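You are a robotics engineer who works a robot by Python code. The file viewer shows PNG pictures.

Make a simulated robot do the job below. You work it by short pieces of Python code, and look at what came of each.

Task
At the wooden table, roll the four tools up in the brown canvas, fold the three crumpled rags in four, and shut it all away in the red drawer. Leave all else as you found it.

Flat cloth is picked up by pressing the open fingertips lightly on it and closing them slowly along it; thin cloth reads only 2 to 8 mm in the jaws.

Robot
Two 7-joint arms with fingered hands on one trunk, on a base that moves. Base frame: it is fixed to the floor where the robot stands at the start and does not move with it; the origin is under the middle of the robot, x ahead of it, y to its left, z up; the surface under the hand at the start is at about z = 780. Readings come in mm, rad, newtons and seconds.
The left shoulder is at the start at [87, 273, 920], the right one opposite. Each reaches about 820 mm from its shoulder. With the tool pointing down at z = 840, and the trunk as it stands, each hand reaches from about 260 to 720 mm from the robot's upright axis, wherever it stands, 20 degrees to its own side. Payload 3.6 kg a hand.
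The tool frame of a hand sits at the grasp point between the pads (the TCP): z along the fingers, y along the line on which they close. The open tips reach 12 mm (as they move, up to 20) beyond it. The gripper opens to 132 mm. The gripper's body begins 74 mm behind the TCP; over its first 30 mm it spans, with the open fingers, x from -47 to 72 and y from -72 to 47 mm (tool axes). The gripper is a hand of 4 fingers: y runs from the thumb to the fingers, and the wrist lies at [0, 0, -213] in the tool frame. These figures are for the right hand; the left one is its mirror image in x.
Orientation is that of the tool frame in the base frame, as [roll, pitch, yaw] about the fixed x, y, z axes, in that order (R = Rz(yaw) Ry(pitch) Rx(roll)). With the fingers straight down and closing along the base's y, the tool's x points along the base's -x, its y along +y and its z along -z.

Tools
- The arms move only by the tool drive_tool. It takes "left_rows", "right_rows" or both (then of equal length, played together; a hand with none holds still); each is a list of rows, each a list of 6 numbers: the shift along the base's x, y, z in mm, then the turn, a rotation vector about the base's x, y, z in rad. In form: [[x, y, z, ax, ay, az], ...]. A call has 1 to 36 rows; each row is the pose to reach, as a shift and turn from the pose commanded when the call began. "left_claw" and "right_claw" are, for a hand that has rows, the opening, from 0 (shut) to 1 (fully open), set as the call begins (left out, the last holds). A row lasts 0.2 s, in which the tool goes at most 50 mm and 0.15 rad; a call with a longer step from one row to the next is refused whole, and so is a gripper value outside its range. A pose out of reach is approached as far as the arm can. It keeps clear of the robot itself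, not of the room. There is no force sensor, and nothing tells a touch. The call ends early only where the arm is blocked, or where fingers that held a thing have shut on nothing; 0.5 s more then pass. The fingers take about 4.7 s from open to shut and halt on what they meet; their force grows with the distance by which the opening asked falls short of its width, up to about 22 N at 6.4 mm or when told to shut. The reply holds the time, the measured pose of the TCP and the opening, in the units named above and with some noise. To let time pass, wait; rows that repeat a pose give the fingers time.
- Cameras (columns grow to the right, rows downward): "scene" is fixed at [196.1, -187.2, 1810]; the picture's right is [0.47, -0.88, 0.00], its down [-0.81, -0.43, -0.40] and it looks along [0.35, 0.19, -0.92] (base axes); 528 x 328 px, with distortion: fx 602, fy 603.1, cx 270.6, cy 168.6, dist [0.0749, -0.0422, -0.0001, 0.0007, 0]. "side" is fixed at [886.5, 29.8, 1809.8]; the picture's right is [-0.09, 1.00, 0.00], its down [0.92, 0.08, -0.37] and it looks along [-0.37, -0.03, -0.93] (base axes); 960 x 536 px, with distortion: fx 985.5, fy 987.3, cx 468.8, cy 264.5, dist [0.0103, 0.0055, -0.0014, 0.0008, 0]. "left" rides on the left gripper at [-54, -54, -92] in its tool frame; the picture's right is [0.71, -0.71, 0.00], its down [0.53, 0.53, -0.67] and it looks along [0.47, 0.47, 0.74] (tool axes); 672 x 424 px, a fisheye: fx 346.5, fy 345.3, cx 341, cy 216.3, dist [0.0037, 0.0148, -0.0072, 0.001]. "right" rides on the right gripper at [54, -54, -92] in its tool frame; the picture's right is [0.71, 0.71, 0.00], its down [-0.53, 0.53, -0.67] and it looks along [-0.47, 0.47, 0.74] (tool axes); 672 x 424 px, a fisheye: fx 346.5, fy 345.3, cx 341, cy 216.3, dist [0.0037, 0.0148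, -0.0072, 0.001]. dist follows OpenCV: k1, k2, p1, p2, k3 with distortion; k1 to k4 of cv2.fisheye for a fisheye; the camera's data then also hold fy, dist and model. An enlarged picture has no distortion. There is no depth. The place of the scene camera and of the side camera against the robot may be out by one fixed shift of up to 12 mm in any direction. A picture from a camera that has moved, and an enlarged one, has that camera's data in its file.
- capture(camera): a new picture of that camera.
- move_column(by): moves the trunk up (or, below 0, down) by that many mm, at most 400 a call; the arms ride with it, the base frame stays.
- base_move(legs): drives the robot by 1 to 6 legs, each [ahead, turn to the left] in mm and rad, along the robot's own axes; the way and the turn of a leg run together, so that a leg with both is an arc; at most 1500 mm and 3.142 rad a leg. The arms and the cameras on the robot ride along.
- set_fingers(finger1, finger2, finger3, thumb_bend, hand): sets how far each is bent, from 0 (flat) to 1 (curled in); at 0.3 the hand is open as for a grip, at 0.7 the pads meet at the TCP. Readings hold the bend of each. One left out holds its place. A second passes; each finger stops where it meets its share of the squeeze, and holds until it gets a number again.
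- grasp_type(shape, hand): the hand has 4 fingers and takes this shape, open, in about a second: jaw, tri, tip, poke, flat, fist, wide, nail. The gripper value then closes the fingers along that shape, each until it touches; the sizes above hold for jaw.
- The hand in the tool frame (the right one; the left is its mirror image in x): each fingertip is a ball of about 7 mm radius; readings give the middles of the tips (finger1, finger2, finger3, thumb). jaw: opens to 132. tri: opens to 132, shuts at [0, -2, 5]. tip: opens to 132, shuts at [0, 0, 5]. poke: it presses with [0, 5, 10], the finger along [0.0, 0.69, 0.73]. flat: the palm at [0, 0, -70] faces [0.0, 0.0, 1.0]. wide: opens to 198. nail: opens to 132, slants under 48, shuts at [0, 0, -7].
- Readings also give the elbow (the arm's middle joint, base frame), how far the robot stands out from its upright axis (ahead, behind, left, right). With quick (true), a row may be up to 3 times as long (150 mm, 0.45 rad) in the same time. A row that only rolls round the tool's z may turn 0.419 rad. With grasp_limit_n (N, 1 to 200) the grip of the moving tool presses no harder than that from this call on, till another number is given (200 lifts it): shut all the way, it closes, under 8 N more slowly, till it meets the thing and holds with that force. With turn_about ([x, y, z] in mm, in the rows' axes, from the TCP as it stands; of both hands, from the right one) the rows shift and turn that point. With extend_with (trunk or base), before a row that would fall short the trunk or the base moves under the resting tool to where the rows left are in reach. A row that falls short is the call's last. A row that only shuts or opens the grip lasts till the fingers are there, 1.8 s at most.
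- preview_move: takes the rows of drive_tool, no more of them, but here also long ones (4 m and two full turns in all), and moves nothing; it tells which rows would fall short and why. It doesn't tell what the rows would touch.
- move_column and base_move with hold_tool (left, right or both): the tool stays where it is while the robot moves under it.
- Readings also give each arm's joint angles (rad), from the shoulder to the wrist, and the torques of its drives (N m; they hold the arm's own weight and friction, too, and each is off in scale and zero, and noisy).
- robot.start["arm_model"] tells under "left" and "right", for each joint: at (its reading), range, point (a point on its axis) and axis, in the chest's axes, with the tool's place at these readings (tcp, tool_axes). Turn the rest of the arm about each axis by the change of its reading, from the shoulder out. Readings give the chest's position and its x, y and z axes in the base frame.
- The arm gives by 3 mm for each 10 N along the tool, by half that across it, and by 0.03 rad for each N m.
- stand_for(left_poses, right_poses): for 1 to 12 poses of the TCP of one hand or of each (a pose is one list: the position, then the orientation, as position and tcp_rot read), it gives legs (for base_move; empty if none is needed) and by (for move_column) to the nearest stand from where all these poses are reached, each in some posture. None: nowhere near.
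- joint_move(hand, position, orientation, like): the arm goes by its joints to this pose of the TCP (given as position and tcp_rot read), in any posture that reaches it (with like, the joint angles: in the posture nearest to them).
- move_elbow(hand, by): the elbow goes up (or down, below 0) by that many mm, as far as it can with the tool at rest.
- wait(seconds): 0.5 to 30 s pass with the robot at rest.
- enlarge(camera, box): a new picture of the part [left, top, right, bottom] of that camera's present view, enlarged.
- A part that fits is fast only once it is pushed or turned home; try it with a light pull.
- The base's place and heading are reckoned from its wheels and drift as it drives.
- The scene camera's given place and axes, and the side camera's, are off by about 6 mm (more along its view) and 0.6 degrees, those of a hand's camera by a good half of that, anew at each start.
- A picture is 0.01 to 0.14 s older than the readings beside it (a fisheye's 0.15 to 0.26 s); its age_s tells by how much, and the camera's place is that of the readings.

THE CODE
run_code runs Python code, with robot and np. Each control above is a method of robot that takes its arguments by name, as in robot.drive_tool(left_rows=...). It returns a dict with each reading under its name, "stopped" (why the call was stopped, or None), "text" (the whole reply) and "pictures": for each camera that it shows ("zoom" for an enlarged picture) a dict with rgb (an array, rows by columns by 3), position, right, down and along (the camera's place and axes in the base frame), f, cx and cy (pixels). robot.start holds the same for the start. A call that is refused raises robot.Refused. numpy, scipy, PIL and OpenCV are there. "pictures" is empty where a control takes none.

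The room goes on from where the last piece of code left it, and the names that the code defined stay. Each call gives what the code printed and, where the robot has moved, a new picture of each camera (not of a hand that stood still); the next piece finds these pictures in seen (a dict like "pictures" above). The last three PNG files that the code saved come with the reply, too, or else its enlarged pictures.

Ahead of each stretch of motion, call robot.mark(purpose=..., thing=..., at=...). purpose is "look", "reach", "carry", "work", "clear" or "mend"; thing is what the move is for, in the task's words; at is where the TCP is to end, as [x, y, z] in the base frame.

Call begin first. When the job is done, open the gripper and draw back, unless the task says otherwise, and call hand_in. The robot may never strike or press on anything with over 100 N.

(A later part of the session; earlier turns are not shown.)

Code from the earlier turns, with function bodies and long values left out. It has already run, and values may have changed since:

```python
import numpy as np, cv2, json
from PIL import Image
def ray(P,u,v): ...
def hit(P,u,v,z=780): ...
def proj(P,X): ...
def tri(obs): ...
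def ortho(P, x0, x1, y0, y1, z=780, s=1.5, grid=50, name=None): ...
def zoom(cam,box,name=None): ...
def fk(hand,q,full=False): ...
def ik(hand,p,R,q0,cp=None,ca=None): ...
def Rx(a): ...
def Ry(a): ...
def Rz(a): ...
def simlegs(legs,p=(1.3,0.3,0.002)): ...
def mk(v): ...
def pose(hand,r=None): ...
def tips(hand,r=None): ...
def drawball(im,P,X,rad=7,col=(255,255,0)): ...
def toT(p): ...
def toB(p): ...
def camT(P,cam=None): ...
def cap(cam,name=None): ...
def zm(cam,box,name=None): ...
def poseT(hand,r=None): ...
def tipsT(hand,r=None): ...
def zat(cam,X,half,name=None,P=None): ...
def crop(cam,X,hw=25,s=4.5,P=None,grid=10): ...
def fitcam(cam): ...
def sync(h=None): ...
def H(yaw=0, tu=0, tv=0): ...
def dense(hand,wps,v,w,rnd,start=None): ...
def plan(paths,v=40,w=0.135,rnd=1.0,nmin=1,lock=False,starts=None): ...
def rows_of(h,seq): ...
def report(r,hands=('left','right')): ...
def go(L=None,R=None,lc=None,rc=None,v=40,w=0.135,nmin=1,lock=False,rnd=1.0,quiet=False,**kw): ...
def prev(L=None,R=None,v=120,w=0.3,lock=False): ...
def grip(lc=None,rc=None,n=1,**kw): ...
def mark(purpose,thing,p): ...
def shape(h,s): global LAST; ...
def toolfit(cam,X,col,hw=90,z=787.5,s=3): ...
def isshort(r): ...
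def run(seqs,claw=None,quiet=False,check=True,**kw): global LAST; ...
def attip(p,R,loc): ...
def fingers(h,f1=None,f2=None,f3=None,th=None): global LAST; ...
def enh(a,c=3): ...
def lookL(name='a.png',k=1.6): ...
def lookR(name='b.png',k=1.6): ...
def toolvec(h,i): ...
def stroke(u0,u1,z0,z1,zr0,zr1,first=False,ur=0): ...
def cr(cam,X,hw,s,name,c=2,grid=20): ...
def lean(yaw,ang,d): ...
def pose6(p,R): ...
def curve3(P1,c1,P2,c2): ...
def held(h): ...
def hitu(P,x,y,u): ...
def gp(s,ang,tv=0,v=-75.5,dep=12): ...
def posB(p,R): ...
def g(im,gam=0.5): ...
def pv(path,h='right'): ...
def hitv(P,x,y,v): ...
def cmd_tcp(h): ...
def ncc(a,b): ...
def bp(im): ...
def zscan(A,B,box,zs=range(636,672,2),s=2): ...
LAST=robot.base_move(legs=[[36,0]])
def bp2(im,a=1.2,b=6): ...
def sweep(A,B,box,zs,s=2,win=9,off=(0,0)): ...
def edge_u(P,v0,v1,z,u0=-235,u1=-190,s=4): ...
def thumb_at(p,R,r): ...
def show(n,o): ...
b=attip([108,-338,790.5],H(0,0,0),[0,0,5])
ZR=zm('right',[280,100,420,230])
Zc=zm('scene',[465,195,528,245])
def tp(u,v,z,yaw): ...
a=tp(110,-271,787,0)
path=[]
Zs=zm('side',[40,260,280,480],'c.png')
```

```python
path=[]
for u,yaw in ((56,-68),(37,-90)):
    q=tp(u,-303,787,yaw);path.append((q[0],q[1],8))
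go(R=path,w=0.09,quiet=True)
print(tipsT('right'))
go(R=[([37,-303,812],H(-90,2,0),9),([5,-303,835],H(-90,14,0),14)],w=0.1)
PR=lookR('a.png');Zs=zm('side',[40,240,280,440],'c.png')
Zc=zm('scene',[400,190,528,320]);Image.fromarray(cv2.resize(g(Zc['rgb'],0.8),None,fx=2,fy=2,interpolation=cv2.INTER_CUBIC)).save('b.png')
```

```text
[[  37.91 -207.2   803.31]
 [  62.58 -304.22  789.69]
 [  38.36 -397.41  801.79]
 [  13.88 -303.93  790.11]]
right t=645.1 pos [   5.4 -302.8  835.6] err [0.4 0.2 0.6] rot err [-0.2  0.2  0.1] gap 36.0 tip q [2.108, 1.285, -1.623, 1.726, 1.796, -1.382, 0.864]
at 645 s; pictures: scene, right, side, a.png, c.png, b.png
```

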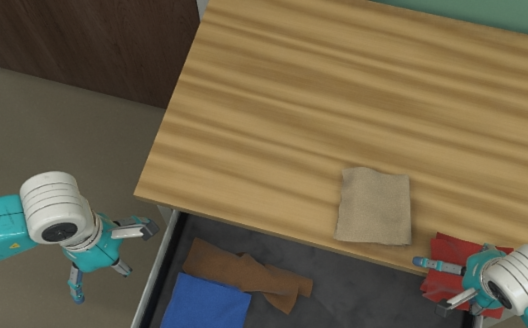

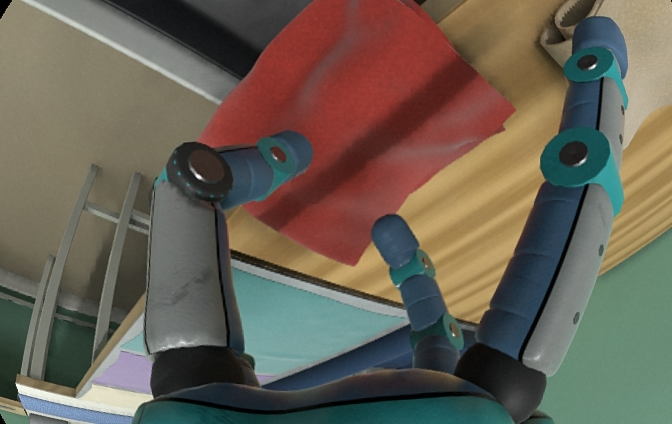

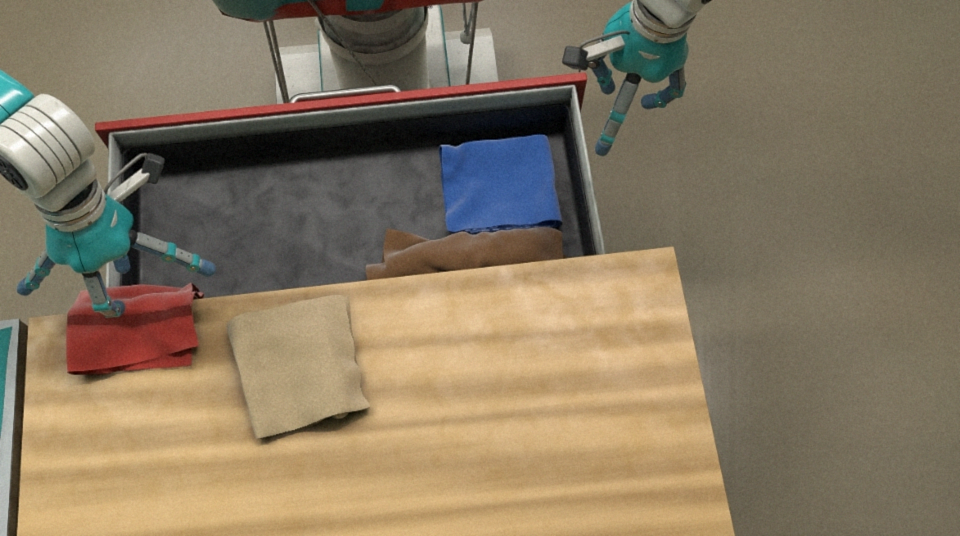

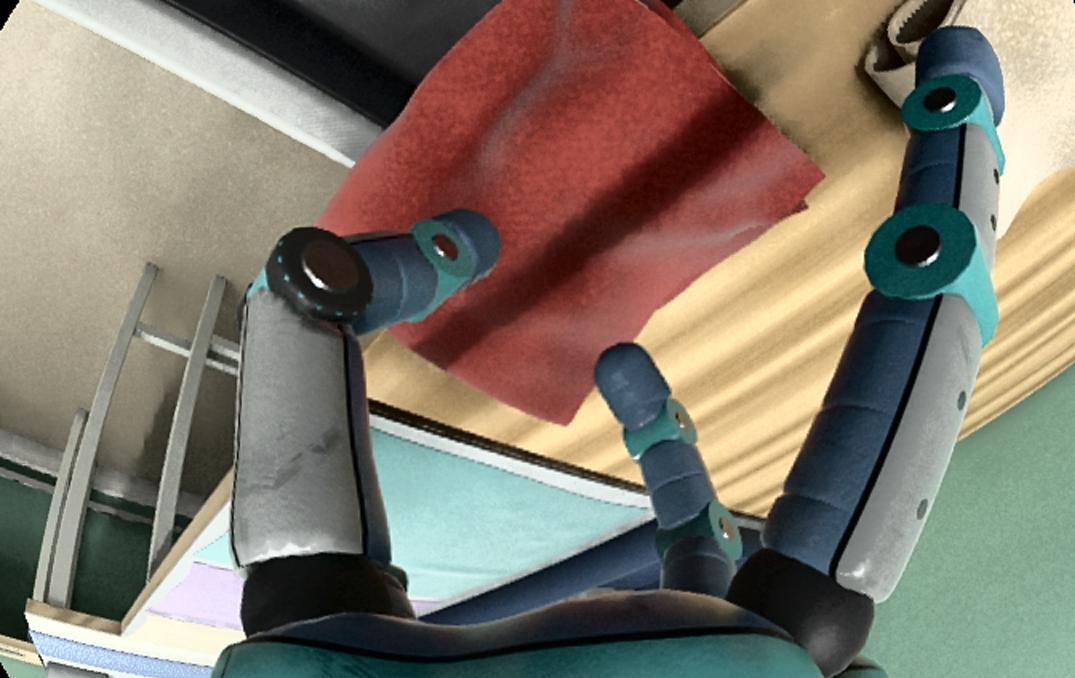

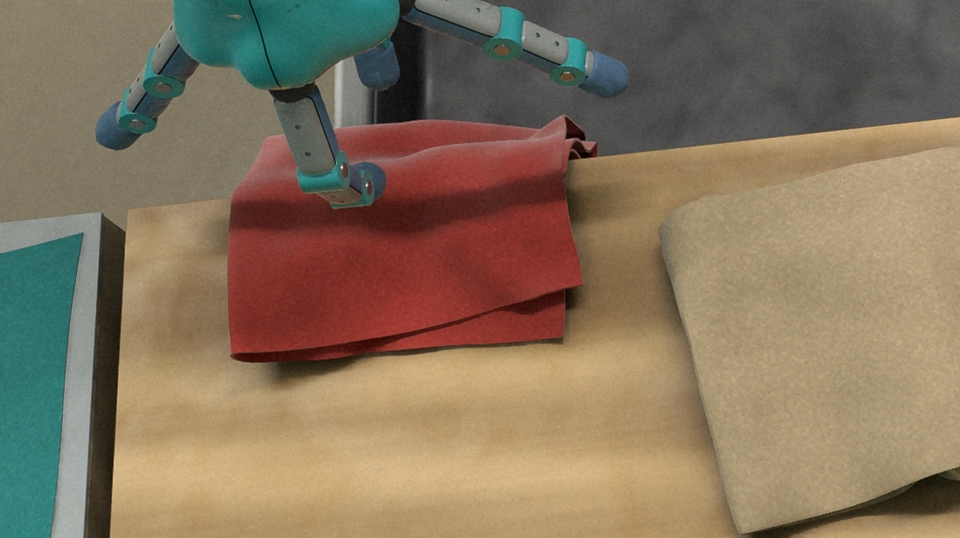

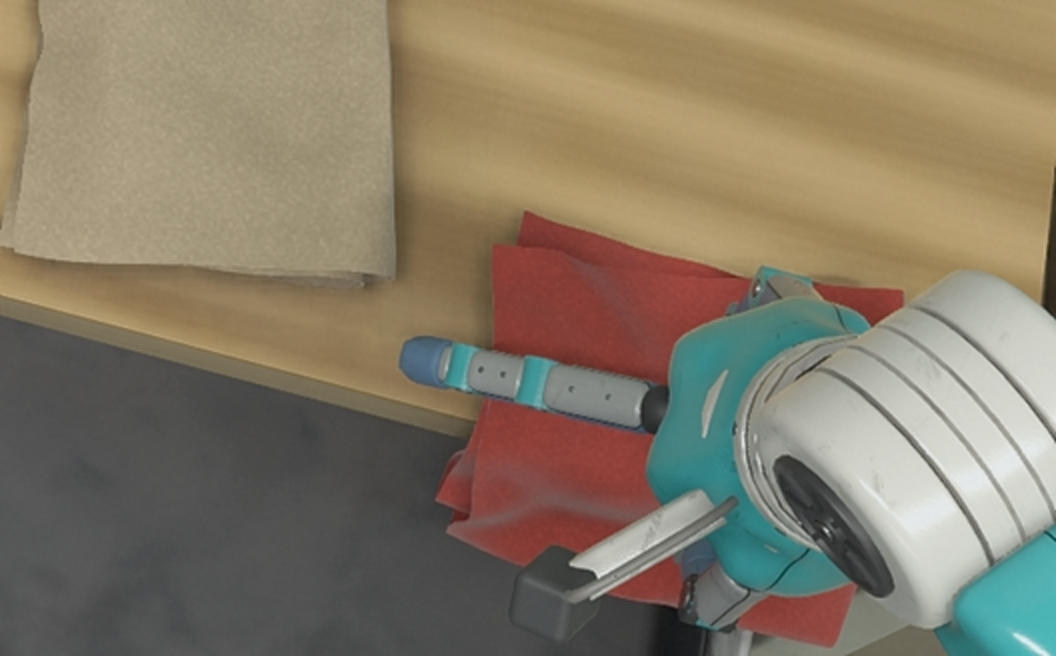

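```python
Zc2=zm('scene',[405,270,528,328]);Image.fromarray(cv2.resize(g(Zc2['rgb'],0.7),None,fx=2,fy=2,interpolation=cv2.INTER_CUBIC)).save('b.png')
ZR=zm('right',[180,0,480,180],'a.png')
print('right corner',tri([(Zc,838/2,646/2),(Zs,265,138)]))
print('left corner',tri([(Zc,447/2,530/2),(Zs,565,117)]))
for z in (750,760,770,780):print(z,hit(Zc,660/2,603/2,z),hit(Zs,430,120,z),hit(PR,410/1.6,100/1.6,z),hit(PR,470/1.6,25/1.6,z))
print('table edge',hit(PR,700/1.6,38/1.6,779),hit(PR,385/1.6,332/1.6,779))
print('free edge',hit(Zs,235,358,783),hit(Zs,582,286,785),hit(Zs,563,338,781))
```

```text
right corner (array([ -23.42, -375.45,  751.92]), [0.5, 0.5])
left corner (array([ -19.36, -246.77,  750.09]), [3.3, 3.3])
750 [ -24.76 -316.95  750.  ] [ -24.44 -306.76  750.  ] [ -24.89 -313.24  750.  ] [ -27.01 -282.67  750.  ]
760 [ -27.41 -314.4   760.  ] [ -20.33 -303.65  760.  ] [ -27.63 -309.27  760.  ] [ -29.62 -280.58  760.  ]
770 [ -30.06 -311.86  770.  ] [ -16.21 -300.54  770.  ] [ -30.36 -305.3   770.  ] [ -32.22 -278.5   770.  ]
780 [ -32.71 -309.31  780.  ] [ -12.1  -297.42  780.  ] [ -33.1  -301.34  780.  ] [ -34.83 -276.41  780.  ]
table edge [  10.6  -237.63  779.  ] [  14.11 -380.95  779.  ]
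free edge [  81.26 -372.03  783.  ] [  67.76 -235.22  785.  ] [  87.13 -243.97  781.  ]
at 645 s; pictures: b.png, a.png
```

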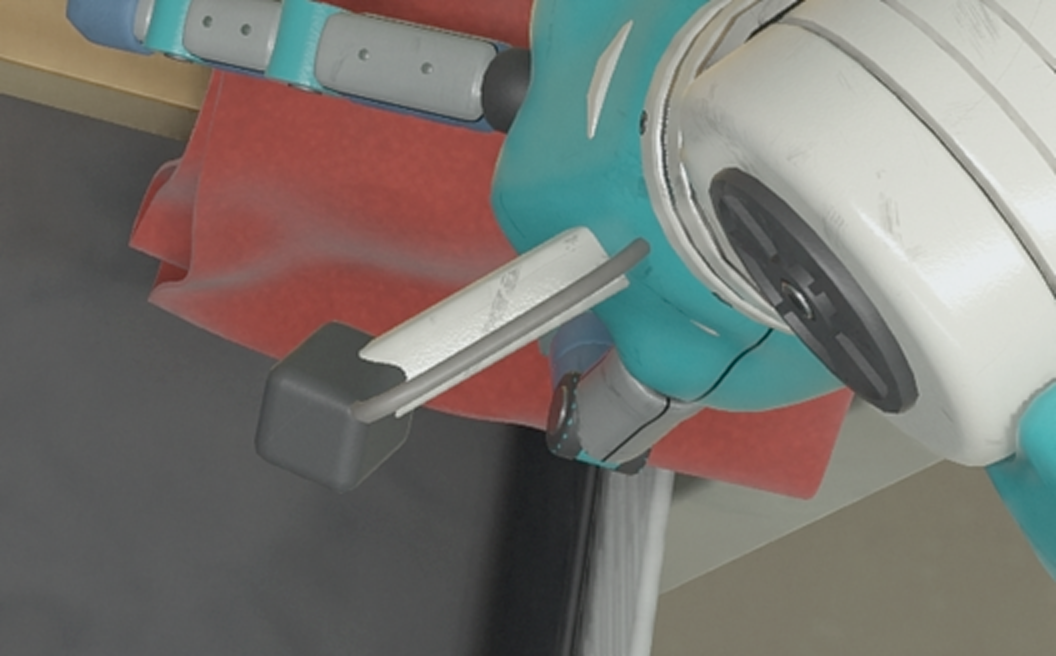

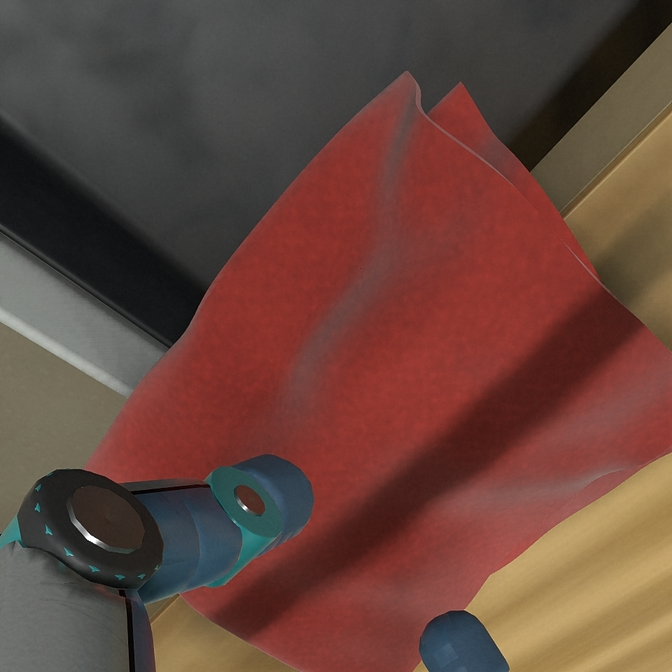

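```python
V=-308
def th(u,z,ang,r,v=None):return attip([u,V if v is None else v,z],H(-90,ang,0),[0,-r,5])
def pts(p,r):
    P,R=p;f=lambda l:(P+R@np.array(l)).round(0)
    return dict(tcp=P.round(0),f2=f([0,r,5]),spare=f([96,0,-9]),cam=f([54,-54,-92]),wrist=f([0,0,-213]))
for angs in [(45,55,65,70),(40,50,60,65),(40,50,55,60)]:
    W=[th(-62,790,angs[0],38),th(-52,745,angs[1],38),th(-32,729,angs[2],38),th(-7,733,angs[3],38)]
    print(angs,pv(W))
    for w in W:print('   ',pts(w,38))
```

```text
(45, 55, 65, 70) ['every row is in reach']
    {'tcp': array([ -39., -308.,  820.]), 'f2': array([  -8., -308.,  844.]), 'spare': array([ -45., -212.,  827.]), 'cam': array([-142., -254.,  847.]), 'wrist': array([-189., -308.,  971.])}
    {'tcp': array([ -34., -308.,  779.]), 'f2': array([  -8., -308.,  807.]), 'spare': array([ -42., -212.,  784.]), 'cam': array([-141., -254.,  788.]), 'wrist': array([-209., -308.,  901.])}
    {'tcp': array([ -20., -308.,  766.]), 'f2': array([   0., -308.,  798.]), 'spare': array([ -29., -212.,  769.]), 'cam': array([-127., -254.,  755.]), 'wrist': array([-214., -308.,  856.])}
    {'tcp': array([   1., -308.,  770.]), 'f2': array([  19., -308.,  804.]), 'spare': array([  -7., -212.,  773.]), 'cam': array([-104., -254.,  751.]), 'wrist': array([-199., -308.,  843.])}
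(40, 50, 60, 65) ['every row is in reach']
    {'tcp': array([ -36., -308.,  818.]), 'f2': array([  -4., -308.,  839.]), 'spare': array([ -42., -212.,  825.]), 'cam': array([-137., -254.,  854.]), 'wrist': array([-173., -308.,  981.])}
    {'tcp': array([ -31., -308.,  777.]), 'f2': array([  -3., -308.,  803.]), 'spare': array([ -38., -212.,  783.]), 'cam': array([-137., -254.,  795.]), 'wrist': array([-195., -308.,  914.])}
    {'tcp': array([ -17., -308.,  764.]), 'f2': array([   6., -308.,  795.]), 'spare': array([ -25., -212.,  769.]), 'cam': array([-124., -254.,  764.]), 'wrist': array([-202., -308.,  871.])}
    {'tcp': array([   5., -308.,  770.]), 'f2': array([  25., -308.,  802.]), 'spare': array([  -4., -212.,  773.]), 'cam': array([-102., -254.,  759.]), 'wrist': array([-189., -308.,  860.])}
(40, 50, 55, 60) ['every row is in reach']
    {'tcp': array([ -36., -308.,  818.]), 'f2': array([  -4., -308.,  839.]), 'spare': array([ -42., -212.,  825.]), 'cam': array([-137., -254.,  854.]), 'wrist': array([-173., -308.,  981.])}
    {'tcp': array([ -31., -308.,  777.]), 'f2': array([  -3., -308.,  803.]), 'spare': array([ -38., -212.,  783.]), 'cam': array([-137., -254.,  795.]), 'wrist': array([-195., -308.,  914.])}
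    {'tcp': array([ -14., -308.,  763.]), 'f2': array([  12., -308.,  791.]), 'spare': array([ -22., -212.,  768.]), 'cam': array([-121., -254.,  772.]), 'wrist': array([-189., -308.,  885.])}
    {'tcp': array([   8., -308.,  768.]), 'f2': array([  31., -308.,  799.]), 'spare': array([  -0., -212.,  773.]), 'cam': array([ -99., -254.,  768.]), 'wrist': array([-177., -308.,  875.])}
at 645 s; pictures: scene, side
```

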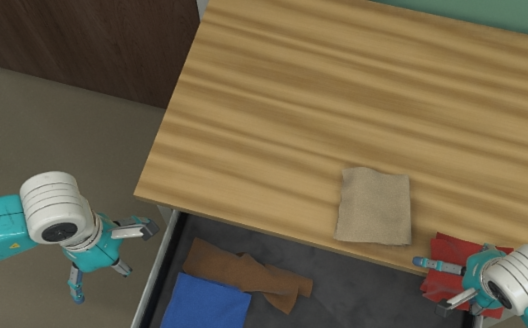

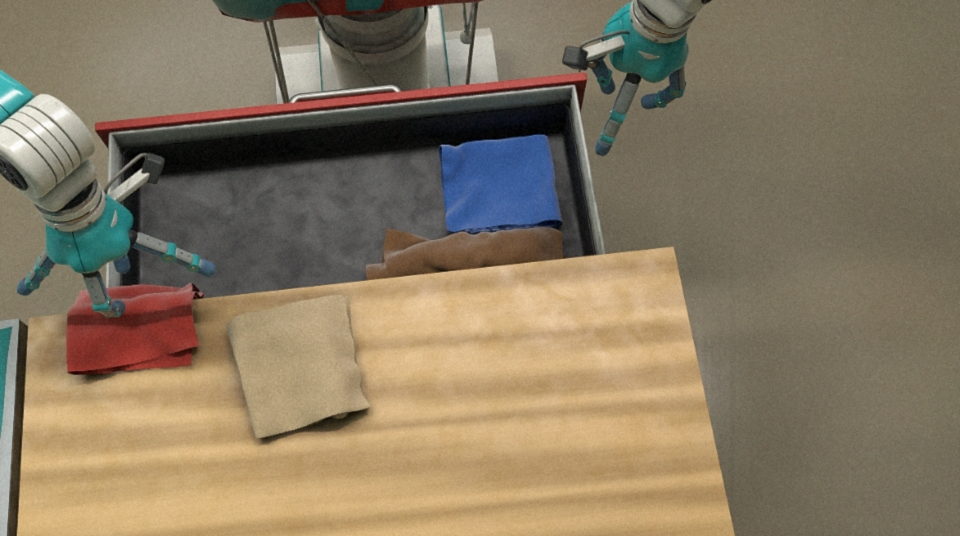

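```python
mark('reach','red rag',[-8,V,795])
W=[th(-62,788,42,42),th(-58,748,54,42),th(-44,730,62,42)]
go(R=W,rc=70,v=14,w=0.12)
print(tipsT('right'))
PR=lookR('a.png');ZR=zat('right',[-20,V,755],110,'b.png')
```

```text
right t=647.3 pos [ -28.8 -307.5  769. ] err [-0.1  0.5 -0.4] rot err [ 0.2  0.1 -0.1] gap 69.2 tip q [1.78, 1.508, -1.738, 2.496, 0.325, -1.21, 1.834]
[[ -36.41 -211.41  773.3 ]
 [  -4.78 -307.79  802.76]
 [ -34.88 -401.61  772.  ]
 [ -43.95 -306.72  729.37]]
at 647 s; pictures: scene, right, side, a.png, b.png
```

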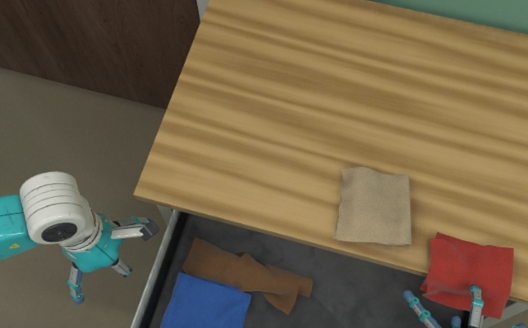

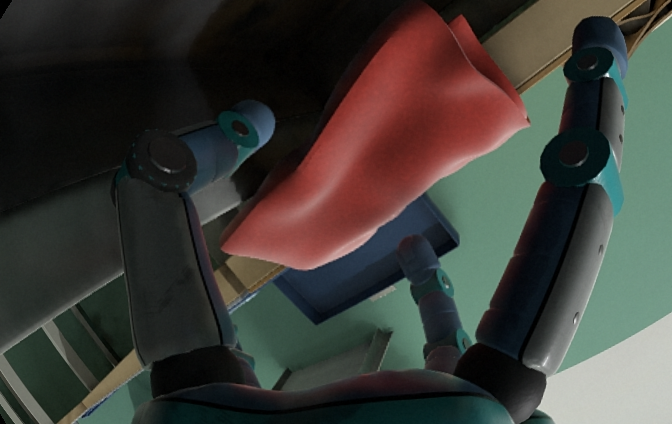

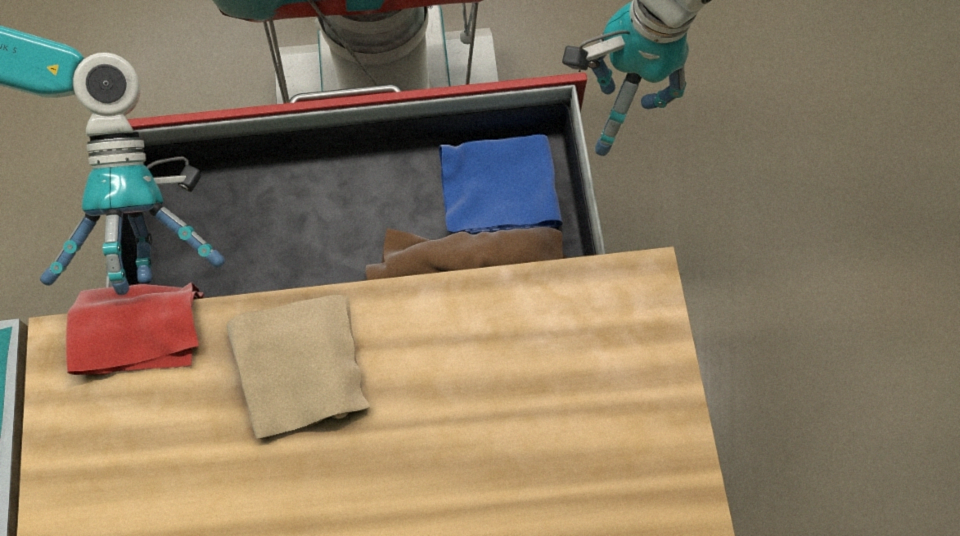

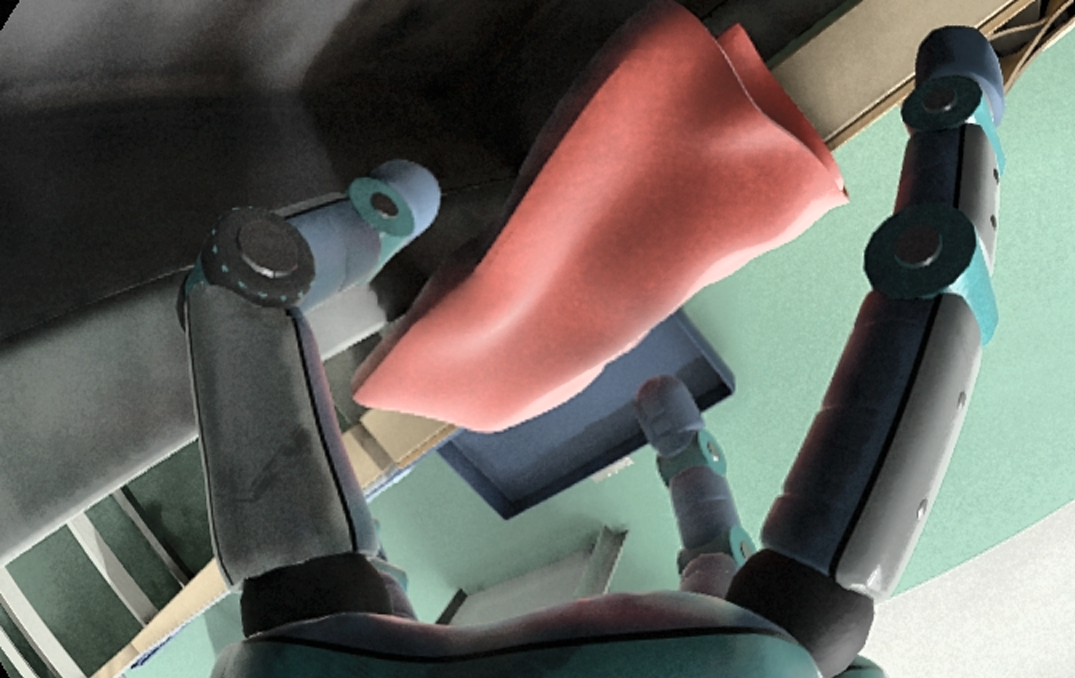

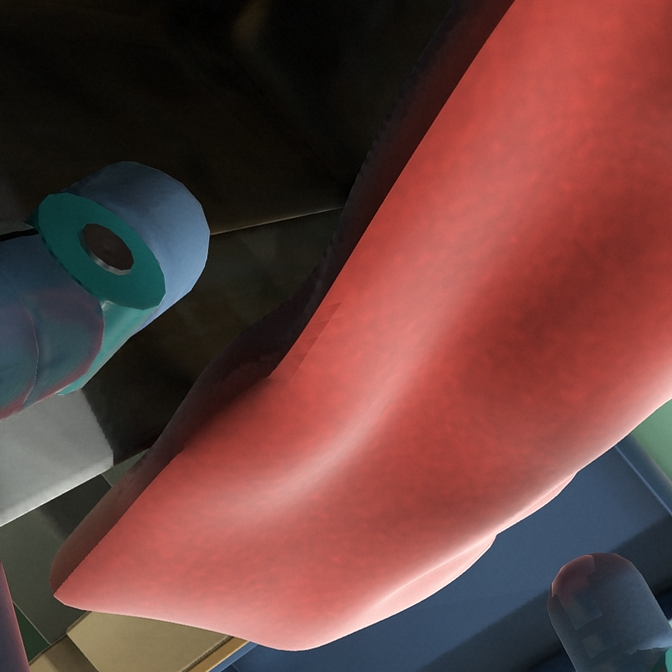

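```python
print(hitv(ZR,345,222,V),hitv(ZR,600,455,V),hitv(PR,830/1.6,145/1.6,-240),hitv(PR,775/1.6,68/1.6,-240))
w=th(-9,731,65,42)
go(R=[(w[0],w[1],9)])
print(tipsT('right'))
e=th(-8,786,62,6)
go(R=[(e[0],e[1],3)],rc=0,nmin=12)
grip(rc=0)
print(tipsT('right'),held('right'))
PR=lookR('a.png');Zs=zm('side',[40,220,280,420],'c.png')
```

```text
[  12.25 -308.    735.07] [  43.52 -308.    795.68] [ -36.14 -240.    774.4 ] [ -41.06 -240.    758.73]
right t=648.5 pos [   4.7 -308.5  770.8] err [ 0.5 -0.5 -0.4] rot err [-0.2 -0.1 -0.2] gap 69.2 tip q [1.749, 1.459, -1.719, 2.389, 0.264, -1.171, 1.834]
[[  -2.91 -212.34  773.89]
 [  26.8  -308.53  805.86]
 [  -1.74 -402.55  774.22]
 [  -8.2  -308.    730.37]]
right t=652.2 pos [  -9.  -307.7  793.2] err [ 0.6  0.3 -0.4] rot err [-0.1 -0.2 -0.2] gap 0.0 tip q [1.822, 1.511, -1.684, 2.433, 0.431, -1.168, 1.758]
right t=652.9 pos [  -9.1 -307.6  793.1] err [ 0.5  0.4 -0.5] rot err [-0.1 -0.2 -0.2] gap 0.0 tip q [1.822, 1.511, -1.684, 2.435, 0.429, -1.168, 1.758]
[[  -5.94 -230.45  791.99]
 [   1.85 -307.48  793.31]
 [  -5.87 -383.76  791.39]
 [  -6.38 -307.97  781.37]] 14.5
at 653 s; pictures: scene, right, side, a.png, c.png
```

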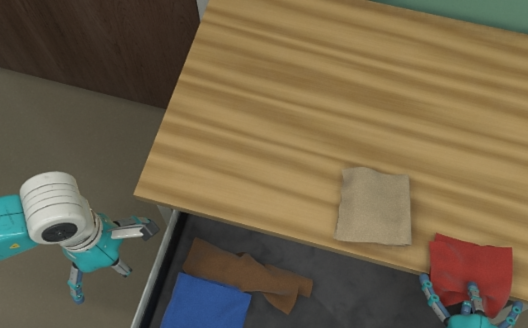

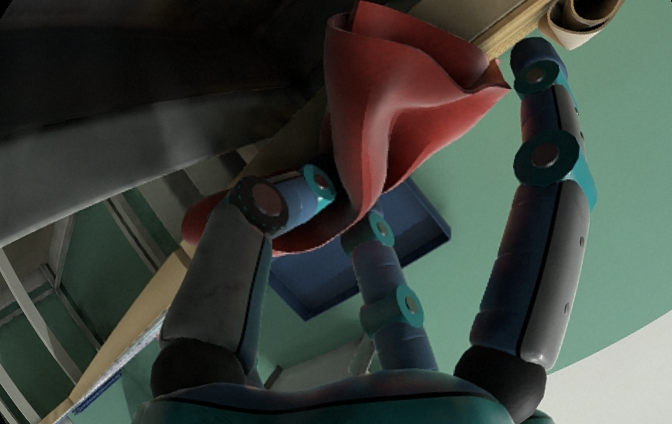

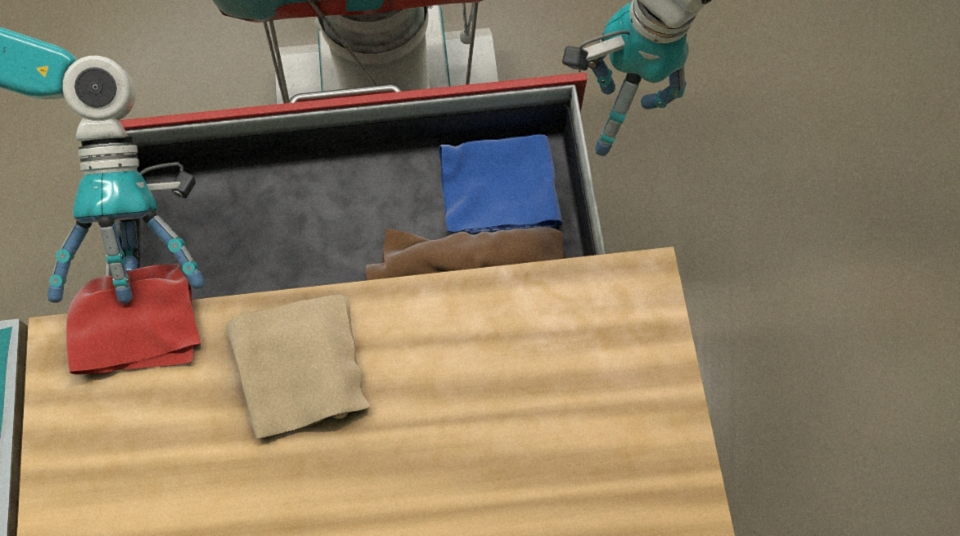

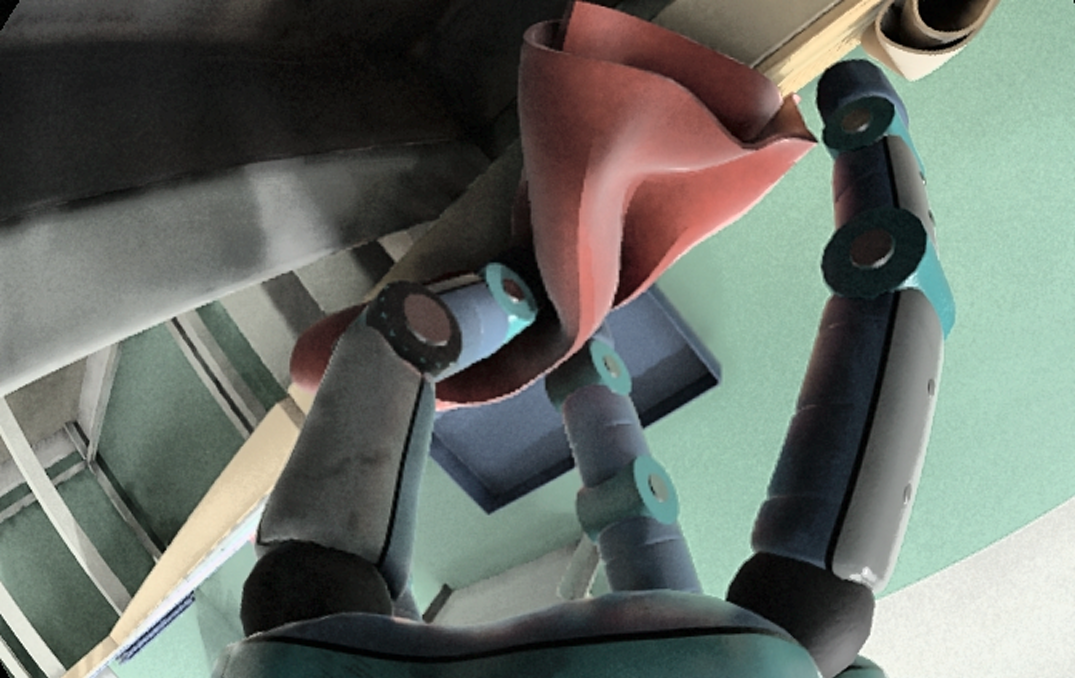

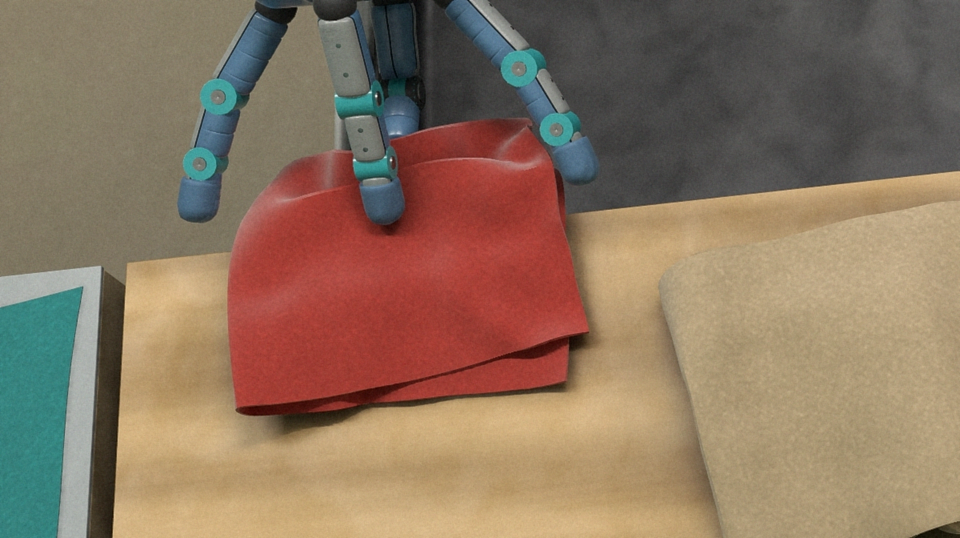

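```python
mark('carry','red rag',[-100,-256,697])
go(R=[([-45,-292,799],H(-90,56,0),11),([-88,-266,797],H(-90,48,0),11),([-76,-258,772],H(-90,46,0),9)],w=0.1)
print(tipsT('right'),held('right'))
PR=lookR('a.png');Zs=zm('side',[80,150,300,340],'c.png')
Zc=zm('scene',[380,250,528,328]);Image.fromarray(cv2.resize(g(Zc['rgb'],0.7),None,fx=2,fy=2,interpolation=cv2.INTER_CUBIC)).save('b.png')
```

```text
Traceback (most recent call last):
  File "code270", line 2, in <module>
    go(R=[([-45,-292,799],H(-90,56,0),11),([-88,-266,797],H(-90,48,0),11),([-76,-258,772],H(-90,46,0),9)],w=0.1)
    ~~^^^^^^^^^^^^^^^^^^^^^^^^^^^^^^^^^^^^^^^^^^^^^^^^^^^^^^^^^^^^^^^^^^^^^^^^^^^^^^^^^^^^^^^^^^^^^^^^^^^^^^^^^^
  File "code12", line 78, in go
    return run(plan(paths,v,w,rnd,nmin,lock),{'left':lc,'right':rc},quiet,**kw)
  File "code22", line 9, in run
    if isshort(r):raise RuntimeError('preview (%d rows): %s'%(len(idx),isshort(r)))
                  ^^^^^^^^^^^^^^^^^^^^^^^^^^^^^^^^^^^^^^^^^^^^^^^^^^^^^^^^^^^^^^^^^
RuntimeError: preview (12 rows): [('right hand would fall short', 'row 7, 8, 9, 10 (row 7: joint 4, 6 at its end (1 is at the shoulder); short by 12.0 mm and 0.017 rad; another posture of the arm reaches the last pose; with extend_with the robot looks for a place from which the rows are in reach)')]
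at 653 s; pictures: scene, side
```

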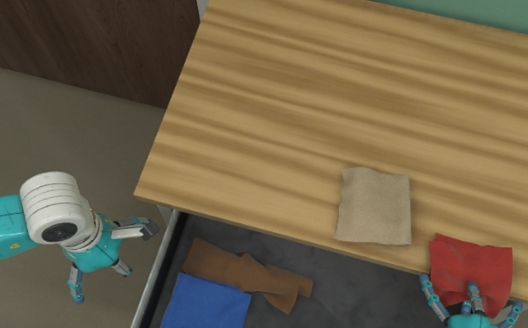

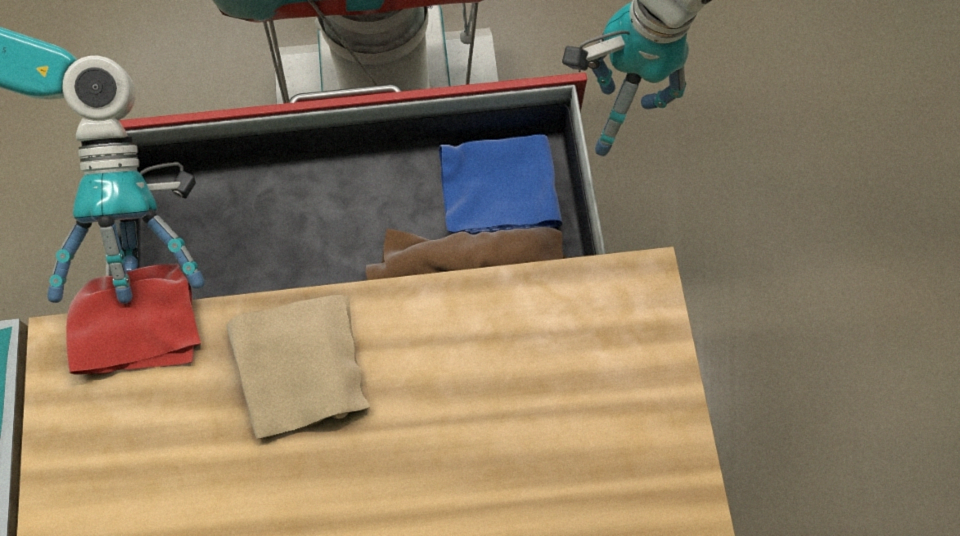

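```python
for a1,a2,ue in [(36,36,-100),(34,34,-100),(32,32,-100),(30,30,-105),(34,38,-92)]:
    P_=[([-35,-295,805],H(-90,50,0)),([-72,-268,812],H(-90,a1,0)),([-58,-258,765],H(-90,a1,0)),([-55,-256,738],H(-90,a1,0)),([ue,-256,697],H(-90,a2,0)),([ue-18,-256,702],H(-90,a2-3,0))]
    print(a1,a2,ue,pv(P_))
```

```text
36 36 -100 ['every row is in reach']
34 34 -100 ['every row is in reach']
32 32 -100 ['every row is in reach']
30 30 -105 ['every row is in reach']
34 38 -92 ['every row is in reach']
at 653 s; pictures: scene, side
```

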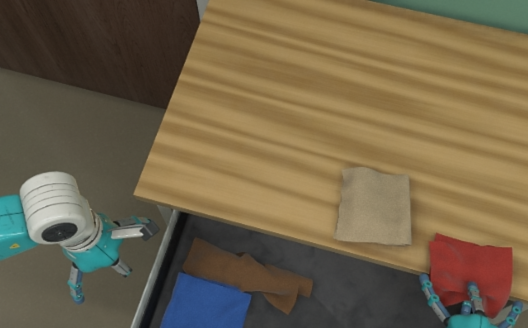

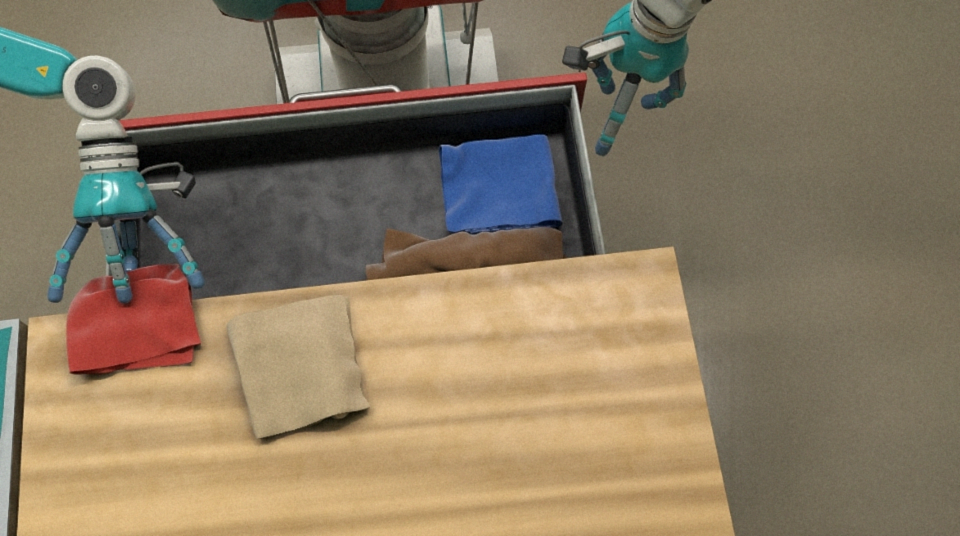

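```python
go(R=[([-35,-303,803],H(-90,50,0),10),([-78,-284,808],H(-90,36,0),11),([-68,-258,772],H(-90,36,0),11)],w=0.1)
print(tipsT('right'),held('right'))
PR=lookR('a.png');Zs=zm('side',[80,150,300,340],'c.png')
Zc=zm('scene',[380,250,528,328]);Image.fromarray(cv2.resize(g(Zc['rgb'],0.7),None,fx=2,fy=2,interpolation=cv2.INTER_CUBIC)).save('b.png')
```

```text
right t=656.0 pos [ -67.6 -257.8  770.9] err [ 0.4  0.2 -1.1] rot err [ 0.   0.1 -0.1] gap 0.0 tip q [2.033, 1.374, -1.682, 2.398, 1.126, -1.218, 1.6]
[[ -65.59 -182.13  767.67]
 [ -58.77 -257.55  767.27]
 [ -65.11 -332.54  767.84]
 [ -71.07 -257.52  758.86]] 14.9
at 657 s; pictures: scene, right, side, a.png, c.png, b.png
```

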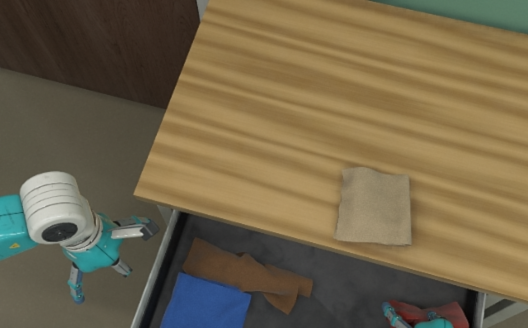

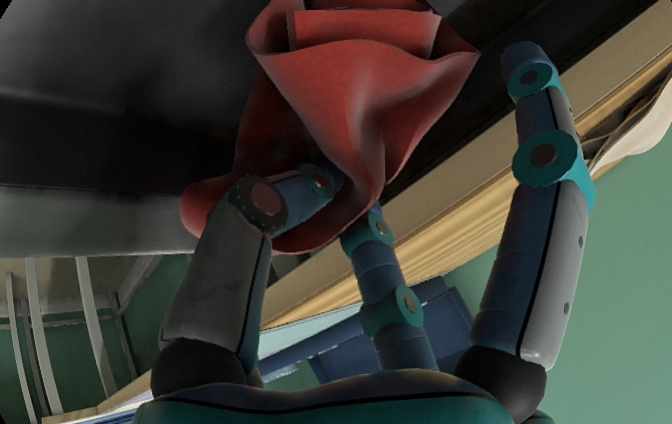

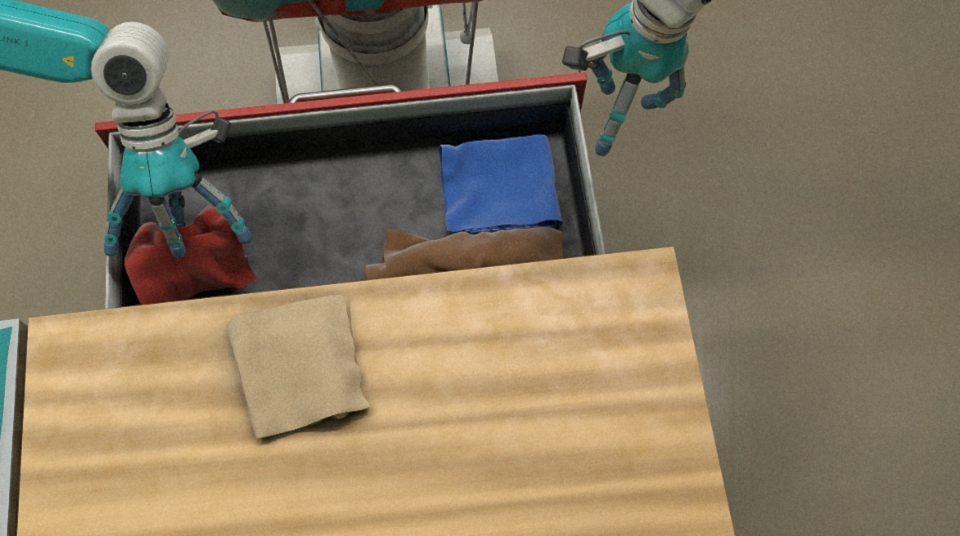

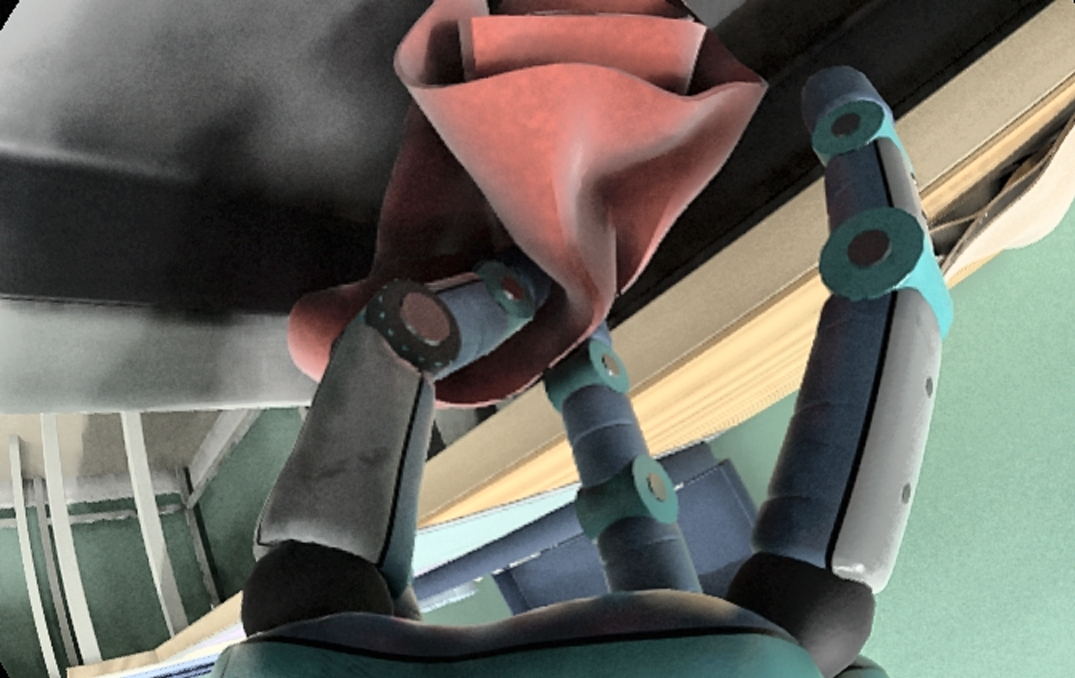

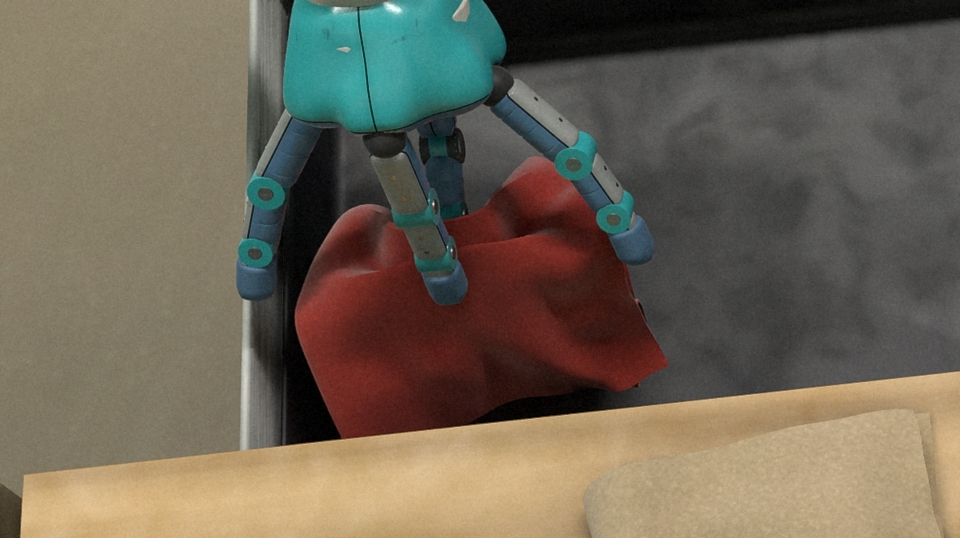

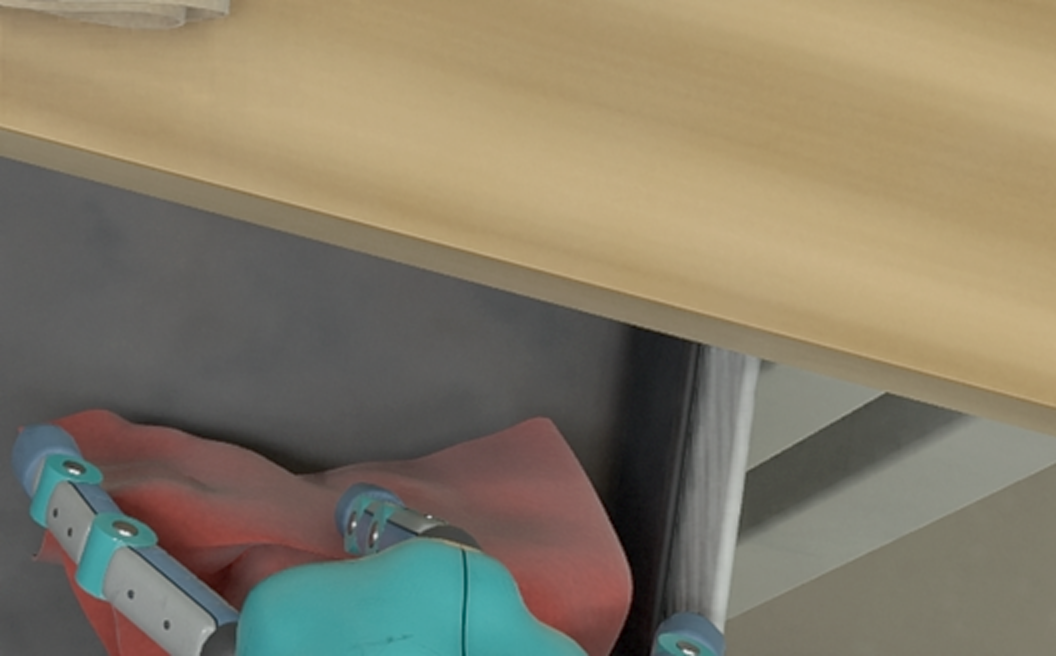

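```python
T0=poseT('right')[0]
show('left crease corner',[(PR,396/1.6,65/1.6),(Zs,535,157)])
show('right crease corner',[(PR,290/1.6,330/1.6),(Zs,360,206)])
show('tail left corner T',[(Zs,667,366),(Zc,105/2,410/2)])
show('tail right',[(Zs,345,438),(Zc,543/2,418/2)])
for px in [(5,408),(300,408)]:print('wall top',hit(PR,px[0]/1.6,px[1]/1.6,735))
for px in [(5,300),(280,316)]:print('liner rim',hit(PR,px[0]/1.6,px[1]/1.6,709))
for px in [(5,150),(190,183)]:print('floor junction',hit(PR,px[0]/1.6,px[1]/1.6,659))
print('side wall top',hit(Zs,258,300,735),'spare seen',hit(Zs,255,282,768))
```

```text
left crease corner [-51.  26. -27.] [1.3, 1.3]
right crease corner [-34. -43. -23.] [0.3, 0.3]
tail left corner T [ 35.  62. -62.] [10.0, 10.0]
tail right [ 59. -51. -43.] [3.3, 3.3]
wall top [-166.29 -364.42  735.  ]
wall top [ -61.57 -368.68  735.  ]
liner rim [-167.07 -350.27  709.  ]
liner rim [ -72.89 -348.13  709.  ]
floor junction [-174.84 -340.56  659.  ]
floor junction [-105.48 -340.42  659.  ]
side wall top [ -70.18 -346.26  735.  ] spare seen [ -63.32 -336.25  768.  ]
at 657 s; pictures: none, as the robot has not moved
```

```python
go(R=[([-70,-255,738],H(-90,36,0),9),([-88,-254,714],H(-90,36,0),7),([-104,-254,697],H(-90,35,0),6)],w=0.1)
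print(tipsT('right'),held('right'),LAST['right_bend'])
PR=lookR('a.png');Zs=zm('side',[80,150,300,340],'c.png')
Zc=zm('scene',[380,250,528,328]);Image.fromarray(cv2.resize(g(Zc['rgb'],0.7),None,fx=2,fy=2,interpolation=cv2.INTER_CUBIC)).save('b.png')
```

```text
right t=659.6 pos [-103.2 -254.1  696.1] err [ 0.8 -0.1 -0.9] rot err [0.1 0.2 0. ] gap 0.0 tip q [1.862, 1.299, -1.766, 2.51, 0.841, -1.248, 1.822]
[[-101.38 -178.37  692.99]
 [ -94.42 -253.76  692.3 ]
 [-100.61 -328.77  692.84]
 [-106.88 -253.75  684.13]] 14.9 [0.28, 0.67, 0.28, 0.7]
at 660 s; pictures: scene, right, side, a.png, c.png, b.png
```

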